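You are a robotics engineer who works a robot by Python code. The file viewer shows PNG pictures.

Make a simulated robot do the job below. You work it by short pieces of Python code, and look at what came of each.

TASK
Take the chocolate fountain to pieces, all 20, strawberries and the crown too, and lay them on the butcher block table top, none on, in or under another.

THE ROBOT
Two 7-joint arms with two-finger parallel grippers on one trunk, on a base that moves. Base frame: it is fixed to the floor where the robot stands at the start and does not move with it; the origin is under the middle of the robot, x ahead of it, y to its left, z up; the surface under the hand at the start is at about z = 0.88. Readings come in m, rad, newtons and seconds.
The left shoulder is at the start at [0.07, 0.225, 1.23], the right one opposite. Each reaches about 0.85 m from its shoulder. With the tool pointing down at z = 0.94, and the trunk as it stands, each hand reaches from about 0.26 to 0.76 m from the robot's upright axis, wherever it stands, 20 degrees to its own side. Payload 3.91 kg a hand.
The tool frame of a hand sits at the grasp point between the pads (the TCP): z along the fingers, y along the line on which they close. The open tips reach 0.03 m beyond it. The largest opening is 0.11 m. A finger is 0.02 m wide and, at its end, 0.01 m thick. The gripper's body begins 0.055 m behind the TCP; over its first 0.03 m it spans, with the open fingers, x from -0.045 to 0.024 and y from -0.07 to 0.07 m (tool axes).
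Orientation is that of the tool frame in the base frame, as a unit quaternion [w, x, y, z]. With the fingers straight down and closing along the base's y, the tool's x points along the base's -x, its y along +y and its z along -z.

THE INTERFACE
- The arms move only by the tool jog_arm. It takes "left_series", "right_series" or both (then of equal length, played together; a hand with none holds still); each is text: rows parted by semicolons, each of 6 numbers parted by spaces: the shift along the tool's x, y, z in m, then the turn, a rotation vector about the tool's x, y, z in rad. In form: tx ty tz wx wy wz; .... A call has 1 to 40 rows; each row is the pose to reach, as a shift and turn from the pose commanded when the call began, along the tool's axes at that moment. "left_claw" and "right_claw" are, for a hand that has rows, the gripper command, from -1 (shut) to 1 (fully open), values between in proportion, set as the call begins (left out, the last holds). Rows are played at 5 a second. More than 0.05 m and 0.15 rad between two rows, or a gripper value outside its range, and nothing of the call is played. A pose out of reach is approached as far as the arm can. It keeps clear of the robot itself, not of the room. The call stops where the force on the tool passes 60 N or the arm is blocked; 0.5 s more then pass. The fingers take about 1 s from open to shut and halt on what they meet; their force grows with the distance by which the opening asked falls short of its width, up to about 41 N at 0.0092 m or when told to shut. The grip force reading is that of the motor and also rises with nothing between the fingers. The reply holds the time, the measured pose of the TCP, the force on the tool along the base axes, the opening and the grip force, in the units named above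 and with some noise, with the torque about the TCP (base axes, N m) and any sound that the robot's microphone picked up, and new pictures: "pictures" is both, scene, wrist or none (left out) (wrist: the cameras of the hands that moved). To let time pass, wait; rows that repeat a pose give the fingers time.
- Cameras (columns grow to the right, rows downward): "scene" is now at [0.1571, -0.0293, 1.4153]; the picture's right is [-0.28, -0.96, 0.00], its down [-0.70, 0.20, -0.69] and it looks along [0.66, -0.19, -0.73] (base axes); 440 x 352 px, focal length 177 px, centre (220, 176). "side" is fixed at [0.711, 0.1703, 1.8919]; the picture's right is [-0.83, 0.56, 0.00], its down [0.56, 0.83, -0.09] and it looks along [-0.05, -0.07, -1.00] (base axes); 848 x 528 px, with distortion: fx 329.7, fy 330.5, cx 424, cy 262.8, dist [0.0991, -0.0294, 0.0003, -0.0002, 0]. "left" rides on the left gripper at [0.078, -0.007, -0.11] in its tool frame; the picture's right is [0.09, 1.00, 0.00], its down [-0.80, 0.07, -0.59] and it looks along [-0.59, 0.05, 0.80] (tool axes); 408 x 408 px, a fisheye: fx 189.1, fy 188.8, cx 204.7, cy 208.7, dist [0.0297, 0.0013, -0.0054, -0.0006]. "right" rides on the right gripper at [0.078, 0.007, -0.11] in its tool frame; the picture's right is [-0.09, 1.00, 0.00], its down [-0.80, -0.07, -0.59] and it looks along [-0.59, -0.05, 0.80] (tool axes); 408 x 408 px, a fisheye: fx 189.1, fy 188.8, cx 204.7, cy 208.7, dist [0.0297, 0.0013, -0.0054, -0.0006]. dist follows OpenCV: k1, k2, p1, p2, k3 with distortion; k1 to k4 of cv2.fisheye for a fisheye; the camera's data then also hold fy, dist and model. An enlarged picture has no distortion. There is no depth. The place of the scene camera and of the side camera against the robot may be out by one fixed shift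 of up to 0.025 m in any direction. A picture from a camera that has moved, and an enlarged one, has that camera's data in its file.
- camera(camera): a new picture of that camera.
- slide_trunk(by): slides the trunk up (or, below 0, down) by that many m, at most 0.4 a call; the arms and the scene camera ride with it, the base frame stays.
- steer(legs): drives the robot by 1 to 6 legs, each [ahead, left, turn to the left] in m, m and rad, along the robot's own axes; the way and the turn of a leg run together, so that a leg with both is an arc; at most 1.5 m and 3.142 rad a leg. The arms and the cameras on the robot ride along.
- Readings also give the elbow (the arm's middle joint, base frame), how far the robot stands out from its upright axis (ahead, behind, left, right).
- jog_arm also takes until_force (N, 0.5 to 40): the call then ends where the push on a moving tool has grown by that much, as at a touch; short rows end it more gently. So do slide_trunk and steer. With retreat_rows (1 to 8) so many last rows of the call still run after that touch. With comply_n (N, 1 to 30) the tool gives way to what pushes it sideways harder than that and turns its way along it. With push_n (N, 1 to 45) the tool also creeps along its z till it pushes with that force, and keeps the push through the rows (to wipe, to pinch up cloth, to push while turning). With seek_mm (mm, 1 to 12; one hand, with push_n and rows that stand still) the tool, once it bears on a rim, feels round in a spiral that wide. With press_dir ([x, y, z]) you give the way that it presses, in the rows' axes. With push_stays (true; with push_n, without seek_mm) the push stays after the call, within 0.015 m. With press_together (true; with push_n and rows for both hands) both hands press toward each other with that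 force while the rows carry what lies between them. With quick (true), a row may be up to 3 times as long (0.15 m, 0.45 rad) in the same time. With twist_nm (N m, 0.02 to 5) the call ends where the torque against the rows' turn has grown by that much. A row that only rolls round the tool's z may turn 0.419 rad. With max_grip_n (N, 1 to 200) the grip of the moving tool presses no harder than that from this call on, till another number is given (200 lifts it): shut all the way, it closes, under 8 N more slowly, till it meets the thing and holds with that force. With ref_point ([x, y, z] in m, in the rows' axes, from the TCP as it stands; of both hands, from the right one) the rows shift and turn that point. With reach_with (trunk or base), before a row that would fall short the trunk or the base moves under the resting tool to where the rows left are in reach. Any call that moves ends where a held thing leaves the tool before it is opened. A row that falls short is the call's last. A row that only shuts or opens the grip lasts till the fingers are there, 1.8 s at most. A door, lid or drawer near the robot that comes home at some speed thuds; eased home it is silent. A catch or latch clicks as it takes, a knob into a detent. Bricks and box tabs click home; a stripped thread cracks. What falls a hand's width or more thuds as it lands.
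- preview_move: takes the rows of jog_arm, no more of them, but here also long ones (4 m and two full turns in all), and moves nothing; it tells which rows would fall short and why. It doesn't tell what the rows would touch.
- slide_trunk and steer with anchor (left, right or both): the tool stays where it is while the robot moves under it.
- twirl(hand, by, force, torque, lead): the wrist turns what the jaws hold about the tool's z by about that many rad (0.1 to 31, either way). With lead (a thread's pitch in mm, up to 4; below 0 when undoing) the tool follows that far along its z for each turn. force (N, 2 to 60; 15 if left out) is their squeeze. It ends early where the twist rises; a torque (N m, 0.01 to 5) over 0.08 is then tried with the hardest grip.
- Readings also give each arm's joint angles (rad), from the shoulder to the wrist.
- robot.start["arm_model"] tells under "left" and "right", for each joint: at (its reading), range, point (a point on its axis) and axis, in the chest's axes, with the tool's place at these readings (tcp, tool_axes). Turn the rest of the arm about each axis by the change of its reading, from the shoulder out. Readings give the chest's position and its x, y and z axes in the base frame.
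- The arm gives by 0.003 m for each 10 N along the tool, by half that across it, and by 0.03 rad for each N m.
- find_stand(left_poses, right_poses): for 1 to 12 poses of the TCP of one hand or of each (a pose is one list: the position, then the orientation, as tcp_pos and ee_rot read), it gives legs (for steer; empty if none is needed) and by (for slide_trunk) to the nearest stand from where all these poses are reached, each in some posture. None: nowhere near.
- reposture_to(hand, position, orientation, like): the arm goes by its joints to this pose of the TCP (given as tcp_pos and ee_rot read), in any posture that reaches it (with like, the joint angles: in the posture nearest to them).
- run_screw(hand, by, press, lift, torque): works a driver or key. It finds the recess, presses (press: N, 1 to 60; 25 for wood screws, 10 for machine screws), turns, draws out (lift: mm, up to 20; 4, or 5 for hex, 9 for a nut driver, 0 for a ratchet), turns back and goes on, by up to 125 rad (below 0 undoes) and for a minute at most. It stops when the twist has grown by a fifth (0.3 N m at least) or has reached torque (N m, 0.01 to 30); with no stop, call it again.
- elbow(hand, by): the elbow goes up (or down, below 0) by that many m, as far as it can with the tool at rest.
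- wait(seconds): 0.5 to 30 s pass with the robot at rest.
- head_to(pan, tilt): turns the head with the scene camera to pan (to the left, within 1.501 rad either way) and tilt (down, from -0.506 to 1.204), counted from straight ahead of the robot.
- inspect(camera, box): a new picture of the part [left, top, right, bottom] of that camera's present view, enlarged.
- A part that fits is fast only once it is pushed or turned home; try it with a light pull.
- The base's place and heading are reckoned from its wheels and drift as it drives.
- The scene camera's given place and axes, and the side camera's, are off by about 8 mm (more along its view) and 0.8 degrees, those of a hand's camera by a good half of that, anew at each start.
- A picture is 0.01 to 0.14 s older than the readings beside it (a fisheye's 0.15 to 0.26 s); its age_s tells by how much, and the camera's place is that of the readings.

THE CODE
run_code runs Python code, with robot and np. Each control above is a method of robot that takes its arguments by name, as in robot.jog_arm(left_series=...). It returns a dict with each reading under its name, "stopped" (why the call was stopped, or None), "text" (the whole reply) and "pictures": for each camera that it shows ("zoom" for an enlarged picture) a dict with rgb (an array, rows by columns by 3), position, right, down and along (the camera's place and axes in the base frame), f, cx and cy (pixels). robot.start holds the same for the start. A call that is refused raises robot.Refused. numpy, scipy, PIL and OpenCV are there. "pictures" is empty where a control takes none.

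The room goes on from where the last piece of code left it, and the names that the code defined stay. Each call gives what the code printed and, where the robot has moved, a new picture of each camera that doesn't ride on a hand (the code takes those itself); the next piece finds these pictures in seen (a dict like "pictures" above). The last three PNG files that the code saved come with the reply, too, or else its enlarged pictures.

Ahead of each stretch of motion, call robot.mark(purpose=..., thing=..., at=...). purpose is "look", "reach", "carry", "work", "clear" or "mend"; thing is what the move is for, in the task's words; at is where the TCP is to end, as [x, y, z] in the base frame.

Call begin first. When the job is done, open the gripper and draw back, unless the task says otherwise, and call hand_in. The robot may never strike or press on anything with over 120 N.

Request:
begin()

```text
The code runs in /workdir/runs/start0.
time_s: 0.0
left_tcp_pos: [0.5574, 0.1797, 1.1954]
left_ee_rot: [0.0, 0.0, 1.0, 0.0]
left_ft_force: [-1.1, 0.3, 0.5]
left_ft_torque: [-0.03, 0.03, 0.03]
left_width: 0.1101
left_finger_force: 0.0
left_joint angles: [2.414, 0.279, -2.314, 1.26, -1.461, 0.883, 2.288]
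left_elbow: [0.2778, 0.2949, 1.4391]
right_tcp_pos: [0.5687, -0.2089, 1.1987]
right_ee_rot: [0.0, -0.001, 1.0, 0.0]
right_ft_force: [-0.7, -0.1, -0.1]
right_ft_torque: [0.02, 0.01, -0.04]
right_width: 0.11
right_finger_force: 0.1
right_joint angles: [2.416, 0.281, -2.396, 1.199, -1.461, 0.916, 2.189]
right_elbow: [0.273, -0.2919, 1.4394]
trunk travel left (down, up): [-0.725, 0.215]
robot x, y, heading: [-0.0008, -0.0015, -0.0]
stands out: [0.62, 0.265, 0.374, 0.375]
chest position: [0.0058, 0.0003, 1.2292]
chest axes: [[1.0, 0.0, -0.0047], [0.0, 1.0, 0.0001], [0.0047, -0.0001, 1.0]]
head pan, tilt: [-0.283, 0.812]
at 0 s; pictures: scene, side
```

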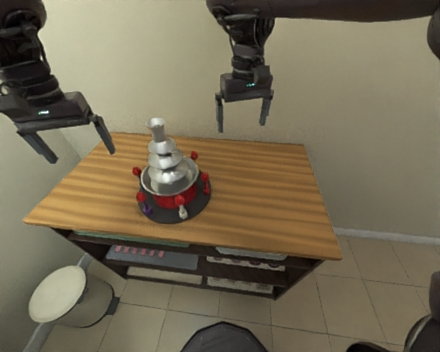

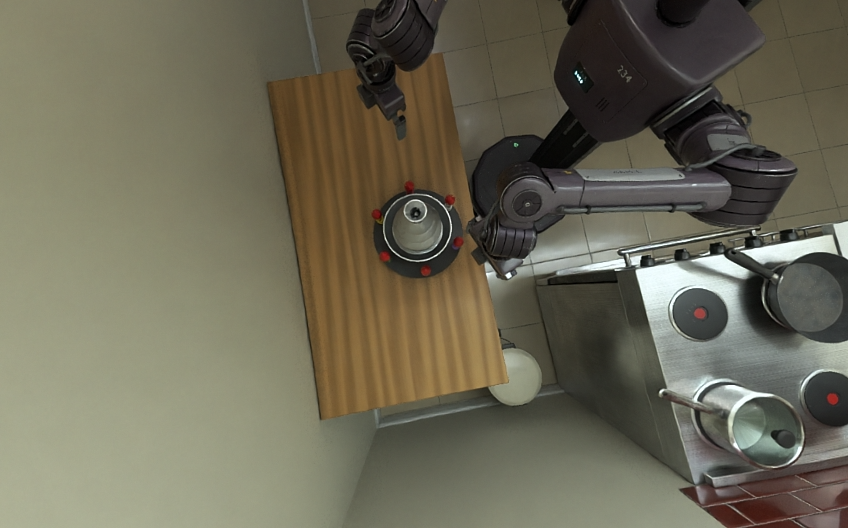

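```python
print(robot.start.keys())
for k,v in robot.start['pictures'].items():
    print(k,{a:b for a,b in v.items() if a!='rgb'})
r=robot.inspect(camera='scene',box=[120,110,230,230]); z1=r['pictures']['zoom']
print({a:b for a,b in z1.items() if a!='rgb'}, z1['rgb'].shape)
r=robot.inspect(camera='side',box=[360,170,480,290]); z2=r['pictures']['zoom']
print({a:b for a,b in z2.items() if a!='rgb'}, z2['rgb'].shape)
print(robot.start['arm_model'])
```

```text
dict_keys(['stopped', 'text', 'time_s', 'left_tcp_pos', 'left_ee_rot', 'left_ft_force', 'left_ft_torque', 'left_width', 'left_finger_force', 'left_joint angles', 'left_elbow', 'right_tcp_pos', 'right_ee_rot', 'right_ft_force', 'right_ft_torque', 'right_width', 'right_finger_force', 'right_joint angles', 'right_elbow', 'trunk travel left (down, up)', 'robot x, y, heading', 'stands out', 'chest position', 'chest axes', 'head pan, tilt', 'pictures', 'arm_model'])
scene {'position': array([ 0.1571, -0.0293,  1.4153]), 'right': array([-0.2785, -0.9604,  0.0012]), 'down': array([-0.6996,  0.202 , -0.6854]), 'along': array([ 0.658 , -0.1917, -0.7282]), 'f': 177.4, 'cx': 220.0, 'cy': 176.0, 'age_s': 0.05}
right {'position': array([ 0.4889, -0.2034,  1.309 ]), 'right': array([8.720e-02, 9.962e-01, 3.000e-04]), 'down': array([ 0.8013, -0.0703,  0.5941]), 'along': array([ 0.5918, -0.0515, -0.8044]), 'f': 189.1, 'cx': 204.7, 'cy': 208.7, 'fy': 188.8, 'dist': array([ 0.0297,  0.0013, -0.0054, -0.0006]), 'model': 'fisheye', 'age_s': 0.211}
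left {'position': array([0.4788, 0.1736, 1.3046]), 'right': array([-0.0865,  0.9963,  0.0016]), 'down': array([0.8017, 0.0687, 0.5938]), 'along': array([ 0.5915,  0.0527, -0.8046]), 'f': 189.1, 'cx': 204.7, 'cy': 208.7, 'fy': 188.8, 'dist': array([ 0.0297,  0.0013, -0.0054, -0.0006]), 'model': 'fisheye', 'age_s': 0.18}
side {'position': array([0.711 , 0.1703, 1.8919]), 'right': array([-0.8295,  0.5584,  0.    ]), 'down': array([ 0.5563,  0.8263, -0.0884]), 'along': array([-0.0494, -0.0733, -0.9961]), 'f': 329.7, 'cx': 424.0, 'cy': 262.8, 'fy': 330.5, 'dist': array([ 0.0991, -0.0294,  0.0003, -0.0002,  0.    ]), 'model': 'radial', 'age_s': 0.083}
{'position': array([ 0.1571, -0.0293,  1.4153]), 'right': array([-0.2785, -0.9604,  0.0012]), 'down': array([-0.6996,  0.202 , -0.6854]), 'along': array([ 0.658 , -0.1917, -0.7282]), 'f': 520.5, 'cx': 352.0, 'cy': 193.6, 'age_s': 0.05} (352, 440, 3)
{'position': array([0.711 , 0.1703, 1.8919]), 'right': array([-0.8295,  0.5584,  0.    ]), 'down': array([ 0.5563,  0.8263, -0.0884]), 'along': array([-0.0494, -0.0733, -0.9961]), 'f': 1459.4, 'cx': 441.3, 'cy': 406.6, 'age_s': 0.083} (527, 848, 3)
{'left': {'at': [2.41327, 0.27925, -2.31448, 1.26065, -1.46136, 0.88296, 2.28743], 'range': [[-1.15192, 2.96706], [-0.40143, 2.56563], [-2.56563, 2.56563], [0.03491, 2.51327], [-1.46608, 1.46608], [-2.00713, 2.00713], [-3.00197, 3.00197]], 'point': [[0.0642, 0.1551, 0.0005], [0.0642, 0.2251, 0.0005], [0.1214, 0.2499, 0.0653], [0.2679, 0.2937, 0.2107], [0.5056, 0.1352, 0.2085], [0.5441, 0.1789, 0.1612], [0.5446, 0.1789, 0.1062]], 'axis': [[0.0, -1.0, 0.0001], [-0.7494, 0.0001, 0.6621], [-0.6364, -0.2757, -0.7204], [0.4281, 0.6507, -0.6272], [-0.4102, -0.4785, -0.7764], [-0.7537, 0.6572, -0.0068], [-0.009, 0.0, 1.0]], 'slides': [False, False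, False, False, False, False, False], 'tcp': [0.5459, 0.1789, -0.0288], 'tool_axes': [[-1.0, 0.0004, -0.009], [0.0004, 1.0, 0.0001], [0.009, 0.0, -1.0]]}, 'right': {'at': [2.41484, 0.2817, -2.39616, 1.19904, -1.46136, 0.91647, 2.18917], 'range': [[-1.15192, 2.96706], [-0.40143, 2.56563], [-2.56563, 2.56563], [0.03491, 2.51327], [-1.46608, 1.46608], [-2.00713, 2.00713], [-3.00197, 3.00197]], 'point': [[0.0642, -0.1549, 0.0005], [0.0642, -0.2249, 0.0005], [0.1213, -0.2499, 0.0654], [0.2681, -0.2952, 0.2099], [0.5203, -0.1609, 0.2091], [0.5552, -0.2094, 0.1638], [0.5557, -0.2094, 0.1088]], 'axis': [[0.0, -1.0, 0.0001], [0.7505, -0.0001, -0.6609], [0.6349, -0.2779, 0.7209], [-0.3741, 0.7059, 0.6015], [0.3459, -0.4956, 0.7967], [0.8145, 0.5802, 0.0072], [0.009, -0.0002, -1.0]], 'slides': [False, False, False, False, False, False, False], 'tcp': [0.5569, -0.2094, -0.0262], 'tool_axes': [[-1.0, -0.0006, -0.009], [-0.0006, 1.0, -0.0002], [0.009, -0.0002, -1.0]]}}
at 0 s; pictures: 002_zoom.png, 003_zoom.png
```

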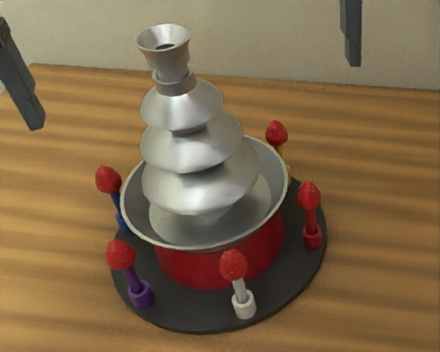

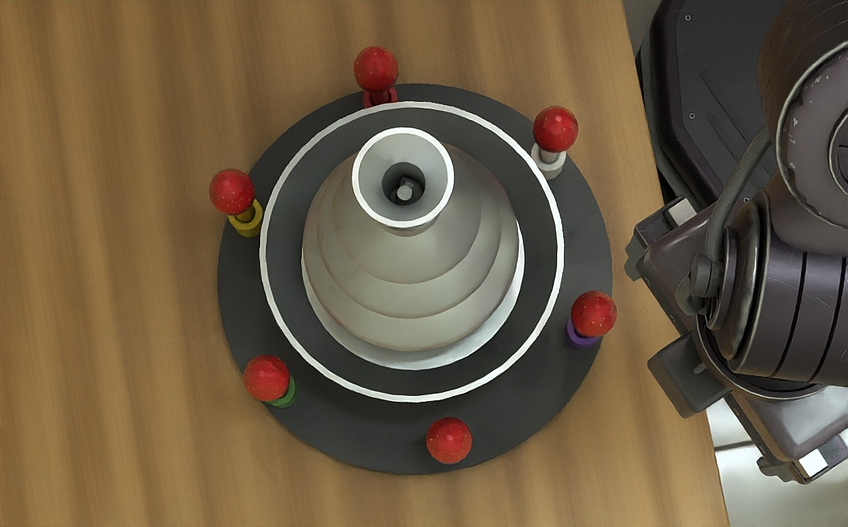

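```python
from PIL import Image
import cv2
def save(p,name,scale=1):
    im=Image.fromarray(p['rgb'] if isinstance(p,dict) else p)
    if scale!=1: im=im.resize((int(im.width*scale),int(im.height*scale)),Image.LANCZOS)
    im.save(name)
L0=robot.camera(camera='left')['pictures']['left']; R0=robot.camera(camera='right')['pictures']['right']
save(L0,'l.png',2); save(R0,'r.png',2)
z=robot.inspect(camera='scene',box=[135,112,205,175])['pictures']['zoom']; save(z,'z.png',2)
```

```text
at 0 s; pictures: l.png, r.png, z.png
```

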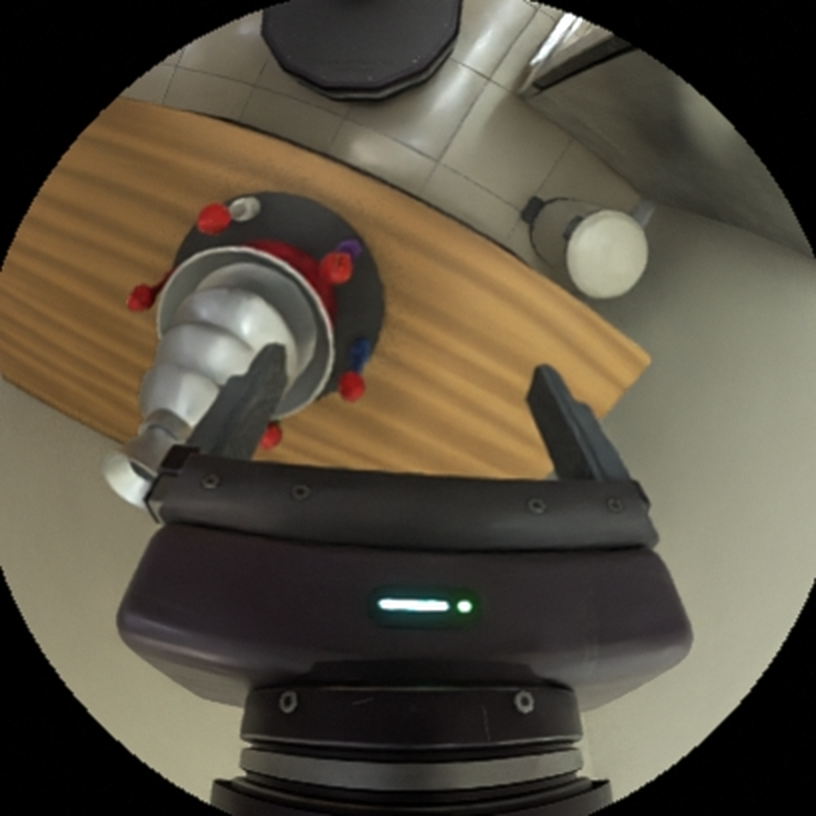

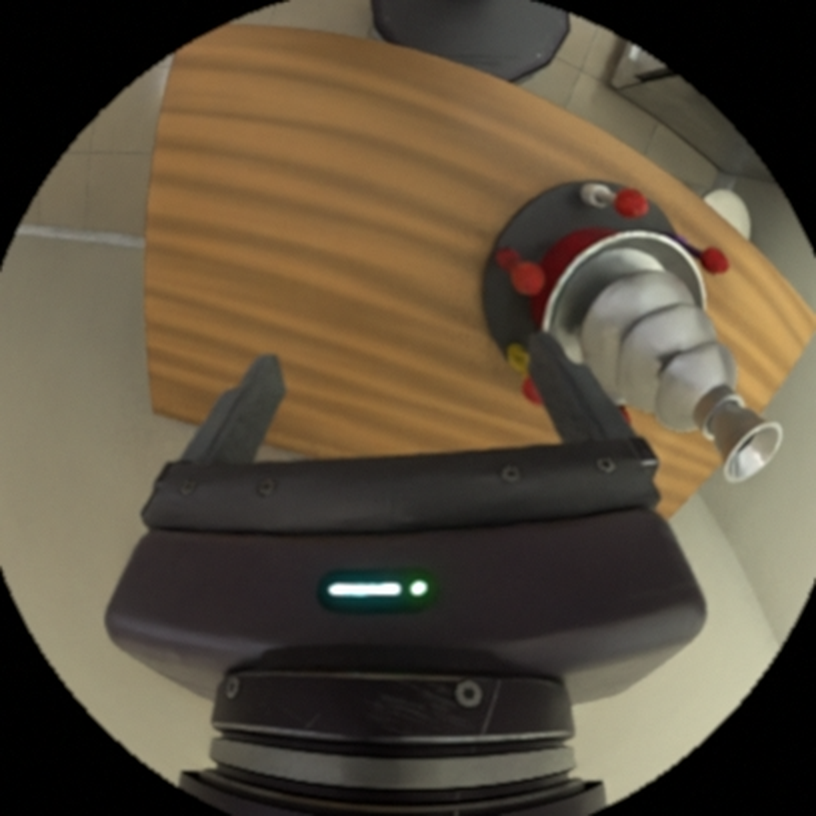

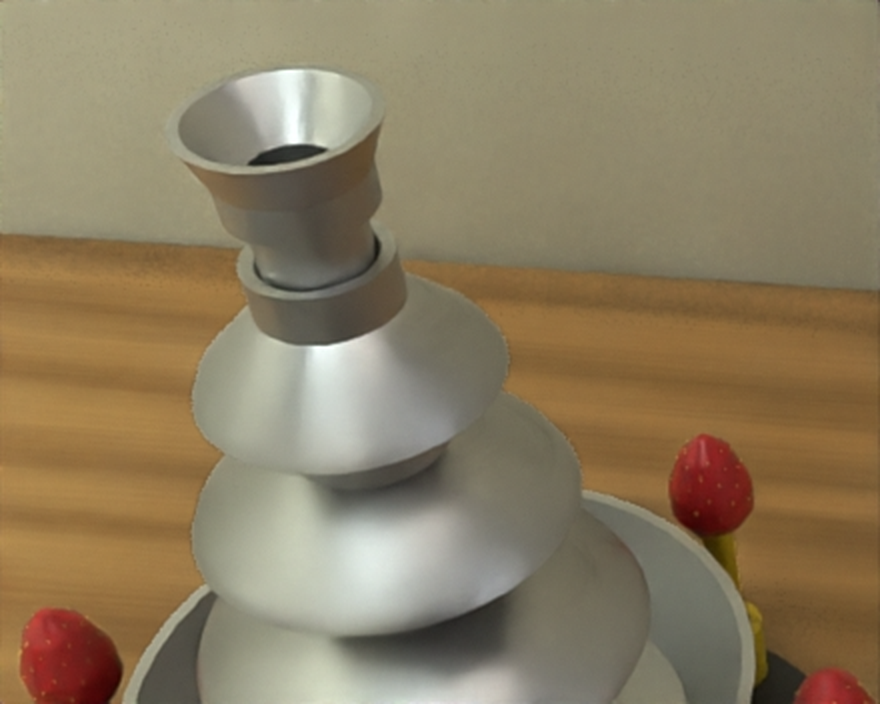

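```python
def zoom(cam,box,name=None,scale=1):
    z=robot.inspect(camera=cam,box=box)['pictures']['zoom']
    if name: save(z,name,scale)
    return z
def info(z): return {a:(np.round(b,4).tolist() if isinstance(b,np.ndarray) else b) for a,b in z.items() if a!='rgb'}, z['rgb'].shape
zl=zoom('left',[45,85,215,260],'zl.png',2); print(info(zl))
zr=zoom('right',[230,80,400,250],'zr.png',2); print(info(zr))
zs=zoom('scene',[125,160,220,232],'zs.png',2); print(info(zs))
```

```text
({'position': [0.4788, 0.1736, 1.3046], 'right': [-0.0865, 0.9963, 0.0016], 'down': [0.8017, 0.0687, 0.5938], 'along': [0.5915, 0.0527, -0.8046], 'f': 288.5, 'cx': 389.6, 'cy': 302.7, 'age_s': 0.18}, (408, 408, 3))
({'position': [0.4889, -0.2034, 1.309], 'right': [0.0872, 0.9962, 0.0003], 'down': [0.8013, -0.0703, 0.5941], 'along': [0.5918, -0.0515, -0.8044], 'f': 163.9, 'cx': 56.3, 'cy': 351.3, 'age_s': 0.211}, (408, 408, 3))
({'position': [0.1571, -0.0293, 1.4153], 'right': [-0.2785, -0.9604, 0.0012], 'down': [-0.6996, 0.202, -0.6854], 'along': [0.658, -0.1917, -0.7282], 'f': 821.8, 'cx': 440.0, 'cy': 83.4, 'age_s': 0.05}, (352, 440, 3))
at 0 s; pictures: zl.png, zr.png, zs.png
```

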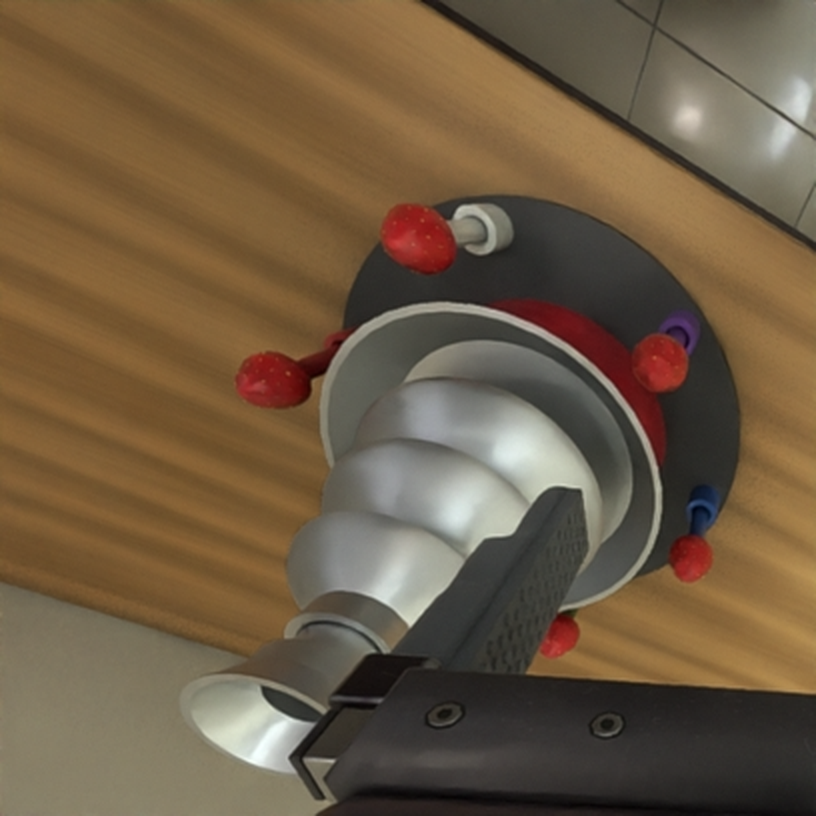

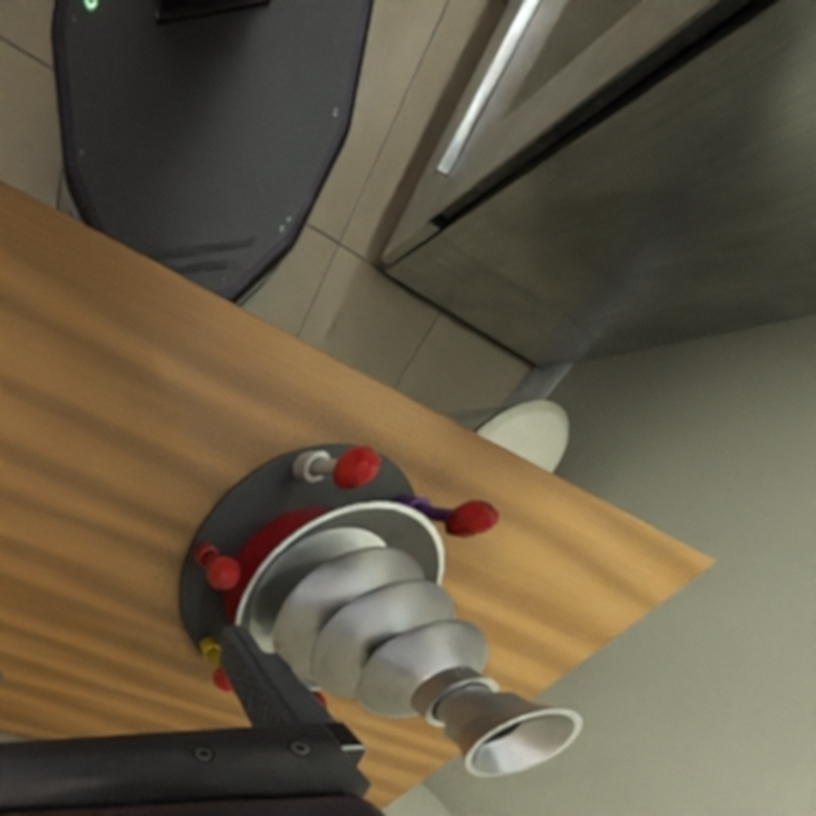

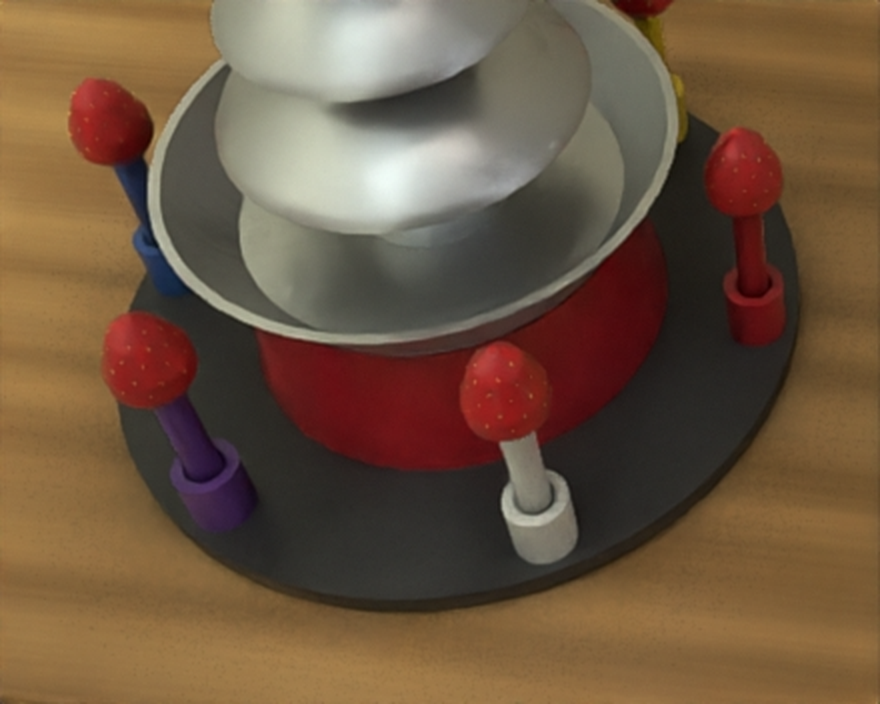

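```python
def ray(c,u,v,s=1):
    u=(u+0.5)/s-0.5 if s!=1 else u; v=(v+0.5)/s-0.5 if s!=1 else v
    x=(u-c['cx'])/c['f']; y=(v-c['cy'])/c.get('fy',c['f'])
    if c.get('model')=='fisheye':
        K=np.array([[c['f'],0,c['cx']],[0,c['fy'],c['cy']],[0,0,1]])
        x,y=cv2.fisheye.undistortPoints(np.array([[[u,v]]],float),K,np.array(c['dist']))[0,0]
    elif c.get('model')=='radial':
        K=np.array([[c['f'],0,c['cx']],[0,c['fy'],c['cy']],[0,0,1]])
        x,y=cv2.undistortPoints(np.array([[[u,v]]],float),K,np.array(c['dist']))[0,0]
    d=np.array(c['along'])+x*np.array(c['right'])+y*np.array(c['down'])
    return np.array(c['position']),d/np.linalg.norm(d)
def proj(c,P,s=1):
    P=np.atleast_2d(P)-np.array(c['position'])
    X=np.stack([P@c['right'],P@c['down'],P@c['along']],1)
    if c.get('model')=='fisheye':
        r=np.hypot(X[:,0],X[:,1]); th=np.arctan2(r,X[:,2]); k=c['dist']
        td=th*(1+k[0]*th**2+k[1]*th**4+k[2]*th**6+k[3]*th**8)
        x=X[:,0]/r*td; y=X[:,1]/r*td
    else:
        x=X[:,0]/X[:,2]; y=X[:,1]/X[:,2]
        if c.get('model')=='radial':
            k=c['dist']; r2=x*x+y*y; g=1+k[0]*r2+k[1]*r2*r2
            x,y=x*g+2*k[2]*x*y+k[3]*(r2+2*x*x), y*g+k[2]*(r2+2*y*y)+2*k[3]*x*y
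    uv=np.stack([x*c['f']+c['cx'],y*c.get('fy',c['f'])+c['cy']],1)
    return (uv+0.5)*s-0.5 if s!=1 else uv
def tri(rays):
    A=np.zeros((3,3));b=np.zeros(3)
    for o,d in rays:
        M=np.eye(3)-np.outer(d,d);A+=M;b+=M@o
    p=np.linalg.solve(A,b)
    return p,[float(np.round(np.linalg.norm(np.cross(p-o,d))*1000,1)) for o,d in rays]
def onz(r,z):
    o,d=r; return o+d*(z-o[2])/d[2]
np.set_printoptions(precision=4,suppress=True)
obs={'W':dict(side=(555,129),scene=(505,392),l=(419,239),r=(356,468)),
'R':dict(side=(376,68),scene=(743,173),l=(273,379),r=(223,573)),
'P':dict(side=(593,313),scene=(149,360),l=(660,363),r=(472,518)),
'B':dict(side=(449,440),scene=(110,122),l=(691,558)),
'G':dict(side=(267,378),l=(560,635)),
'Y':dict(side=(232,191),z1=(276,132))}
C=dict(side=(z2,1),scene=(zs,2),l=(zl,2),r=(zr,2),z1=(z1,1))
for k,o in obs.items():
    print(k,tri([ray(C[c][0],*uv,C[c][1]) for c,uv in o.items()]))
    if 'r' in o: print('   hands',tri([ray(C[c][0],*o[c],C[c][1]) for c in 'lr']), 'fixed',tri([ray(C[c][0],*o[c],C[c][1]) for c in ['side','scene']]))
S=robot.start['pictures']
for n,uv in [('far right',(267,82)),('near right',(442,53)),('near left',(508,383)),('far left',(320,419))]:
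    print(n,onz(ray(S['side'],*uv),0.88))
for n,uv in [('far right',(303,144)),('near right',(342,258)),('near left',(23,220)),('far left',(110,132))]:
    print(n,onz(ray(S['scene'],*uv),0.88))
```

```text
W (array([ 0.5088, -0.0013,  0.9663]), [7.3, 8.2, 8.8, 3.9])
   hands (array([0.5143, 0.    , 0.97  ]), [2.9, 2.9]) fixed (array([ 0.5019, -0.0028,  0.9643]), [4.1, 4.1])
R (array([ 0.5843, -0.1011,  0.9666]), [7.9, 8.1, 8.6, 4.2])
   hands (array([ 0.5906, -0.1012,  0.9676]), [2.2, 2.2]) fixed (array([ 0.5764, -0.1012,  0.9655]), [3.8, 3.8])
P (array([0.5557, 0.1135, 0.9691]), [8.0, 9.8, 9.5, 4.5])
   hands (array([0.5613, 0.116 , 0.9725]), [3.0, 3.0]) fixed (array([0.5489, 0.1108, 0.9643]), [4.8, 4.8])
B (array([0.6766, 0.129 , 0.9701]), [7.1, 8.9, 11.6])
G (array([0.7482, 0.0351, 0.989 ]), [6.9, 6.9])
Y (array([ 0.6987, -0.0849,  0.968 ]), [3.6, 3.6])
far right [ 0.751  -0.6427  0.88  ]
near right [ 0.2434 -0.4224  0.88  ]
near left [0.6536 0.5264 0.88  ]
far left [1.1608 0.3023 0.88  ]
far right [ 0.7366 -0.6297  0.88  ]
near right [ 0.2305 -0.4183  0.88  ]
near left [0.6295 0.5211 0.88  ]
far left [1.1188 0.3094 0.88  ]
at 0 s; pictures: none, as the robot has not moved
```

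```python
import time
from scipy.spatial.transform import Rotation as Rot
from scipy.optimize import least_squares
SZ={'scene':(440,352),'side':(848,528),'left':(408,408),'right':(408,408)}
def virt(c,target,f,W,H,up=None):
    a=np.array(target)-c['position']; a/=np.linalg.norm(a)
    dn=np.array(c['down']) if up is None else -np.array(up,float)
    dn=dn-a*(dn@a); dn/=np.linalg.norm(dn); rt=np.cross(dn,a)
    return dict(position=np.array(c['position']),right=rt,down=dn,along=a,f=f,cx=(W-1)/2,cy=(H-1)/2)
def hi(cam,target,span,N=880,up=None,mag=6,name=None):
    """virtual pinhole view centred on target, span metres wide there, stitched from enlargements"""
    c=robot.camera(camera=cam)['pictures'][cam]
    dist=np.linalg.norm(np.array(target)-c['position'])
    v=virt(c,target,N*dist/span,N,N,up)
    uu,vv=np.meshgrid(np.arange(N),np.arange(N))
    P=v['position']+(v['along']+((uu.ravel()-v['cx'])/v['f'])[:,None]*v['right']+((vv.ravel()-v['cy'])/v['f'])[:,None]*v['down'])
    q=proj(c,P); W,H=SZ[cam]
    out=cv2.remap(c['rgb'],q[:,0].reshape(N,N).astype('f'),q[:,1].reshape(N,N).astype('f'),cv2.INTER_CUBIC)
    best=np.zeros((N,N))
    x0,y0=np.maximum(q.min(0),0); x1,y1=np.minimum(q.max(0),[W,H])
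    tw,th=W/mag,H/mag
    nx=max(1,int(np.ceil((x1-x0)/(tw*0.9)))); ny=max(1,int(np.ceil((y1-y0)/(th*0.9))))
    for i in range(nx):
        for j in range(ny):
            cx=x0+(x1-x0)*(i+.5)/nx; cy=y0+(y1-y0)*(j+.5)/ny
            cx=np.clip(cx,tw/2,W-tw/2); cy=np.clip(cy,th/2,H-th/2)
            try: z=robot.inspect(camera=cam,box=[int(cx-tw/2),int(cy-th/2),int(cx+tw/2),int(cy+th/2)])['pictures']['zoom']
            except Exception as e: continue
            p=proj(z,P); h,w=z['rgb'].shape[:2]
            front=((P-z['position'])@z['along']>0.05).reshape(N,N)
            mx=p[:,0].reshape(N,N).astype('f'); my=p[:,1].reshape(N,N).astype('f')
            m=np.minimum(np.minimum(mx,w-1-mx),np.minimum(my,h-1-my))
            sc=np.where((m>1)&front,z['f']+m*0.5,0)
            im=cv2.remap(z['rgb'],mx,my,cv2.INTER_CUBIC)
            k=sc>best; out[k]=im[k]; best[k]=sc[k]
    v['rgb']=out; v['cam']=cam; v['src']={a:b for a,b in c.items() if a!='rgb'}
    if name: save(v,name)
    return v
t=time.time()
V0={}
V0['scene']=hi('scene',[0.625,0.015,1.0],0.38,1000,up=[0,0,1],name='a.png')
V0['left']=hi('left',[0.635,0.015,1.02],0.38,1000,up=[0,0,1],name='b.png')
V0['right']=hi('right',[0.635,0.015,1.02],0.38,1000,up=[0,0,1],name='c.png')
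V0['side']=hi('side',[0.625,0.015,0.95],0.32,1000)
print(time.time()-t)
```

```text
231.47316074371338
at 0 s; pictures: a.png, b.png, c.png
```

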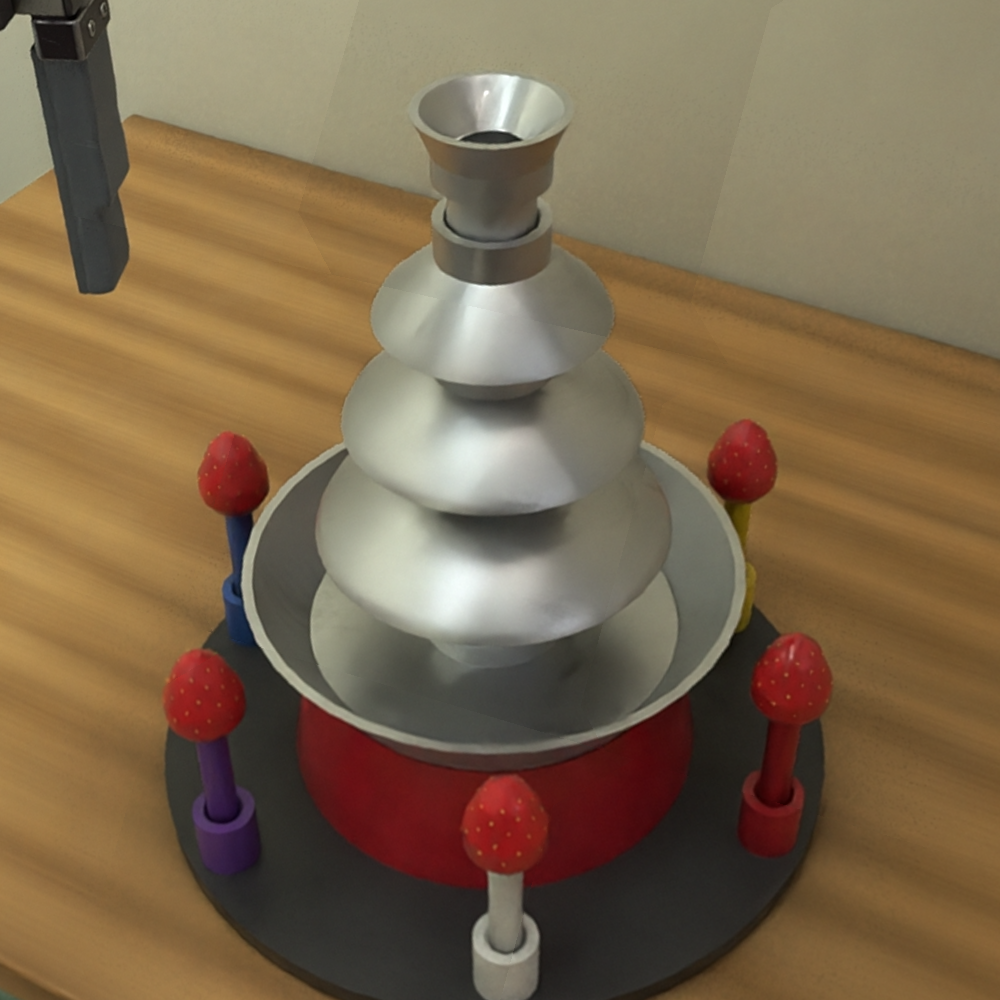

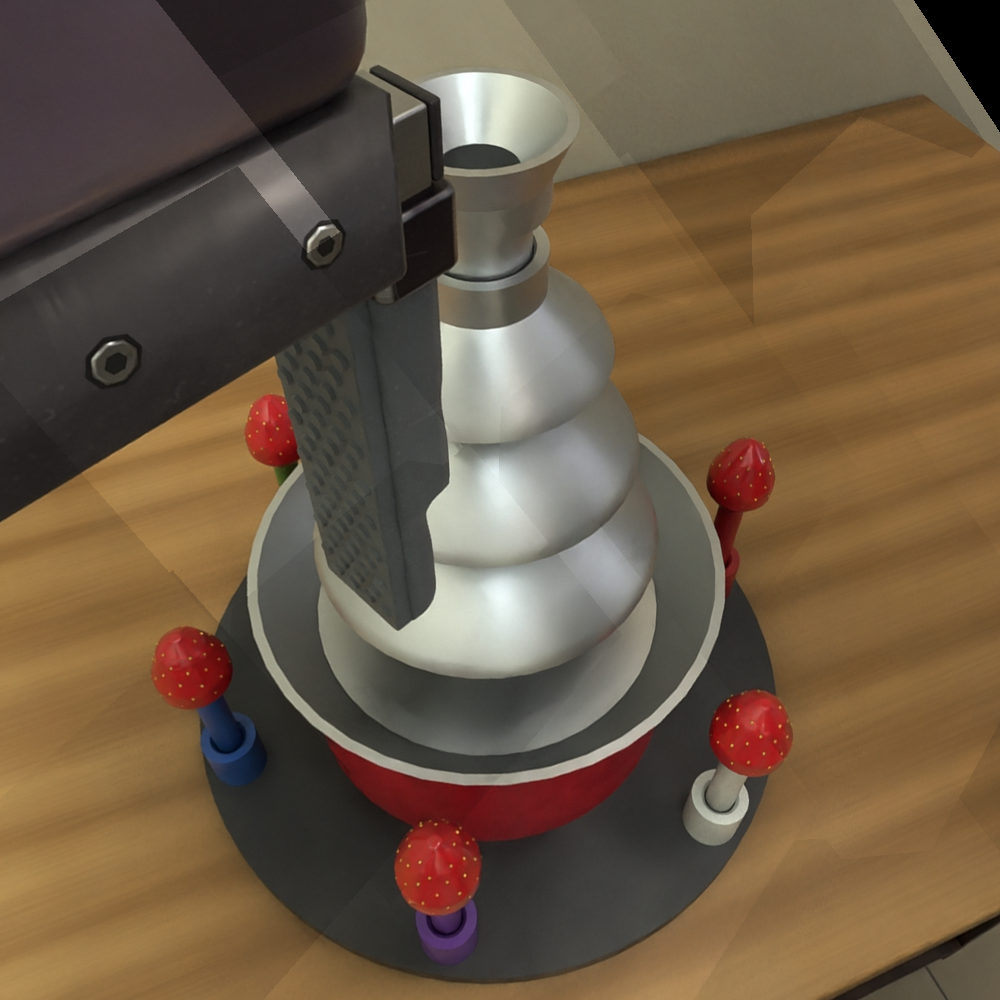

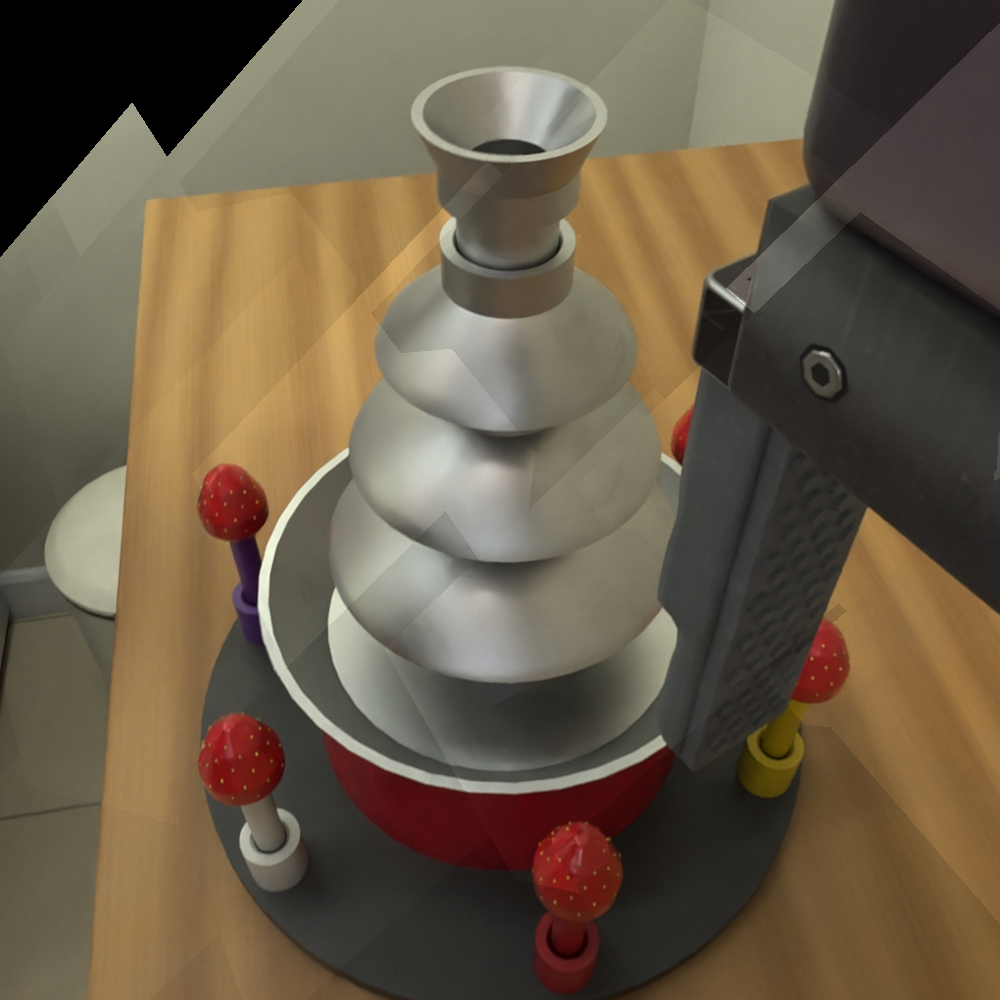

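```python
save(V0['side'],'a.png')
z=zoom('side',[395,190,435,230],'b.png')
save(S['side'],'c.png',2)
```

```text
at 0 s; pictures: a.png, b.png, c.png
```

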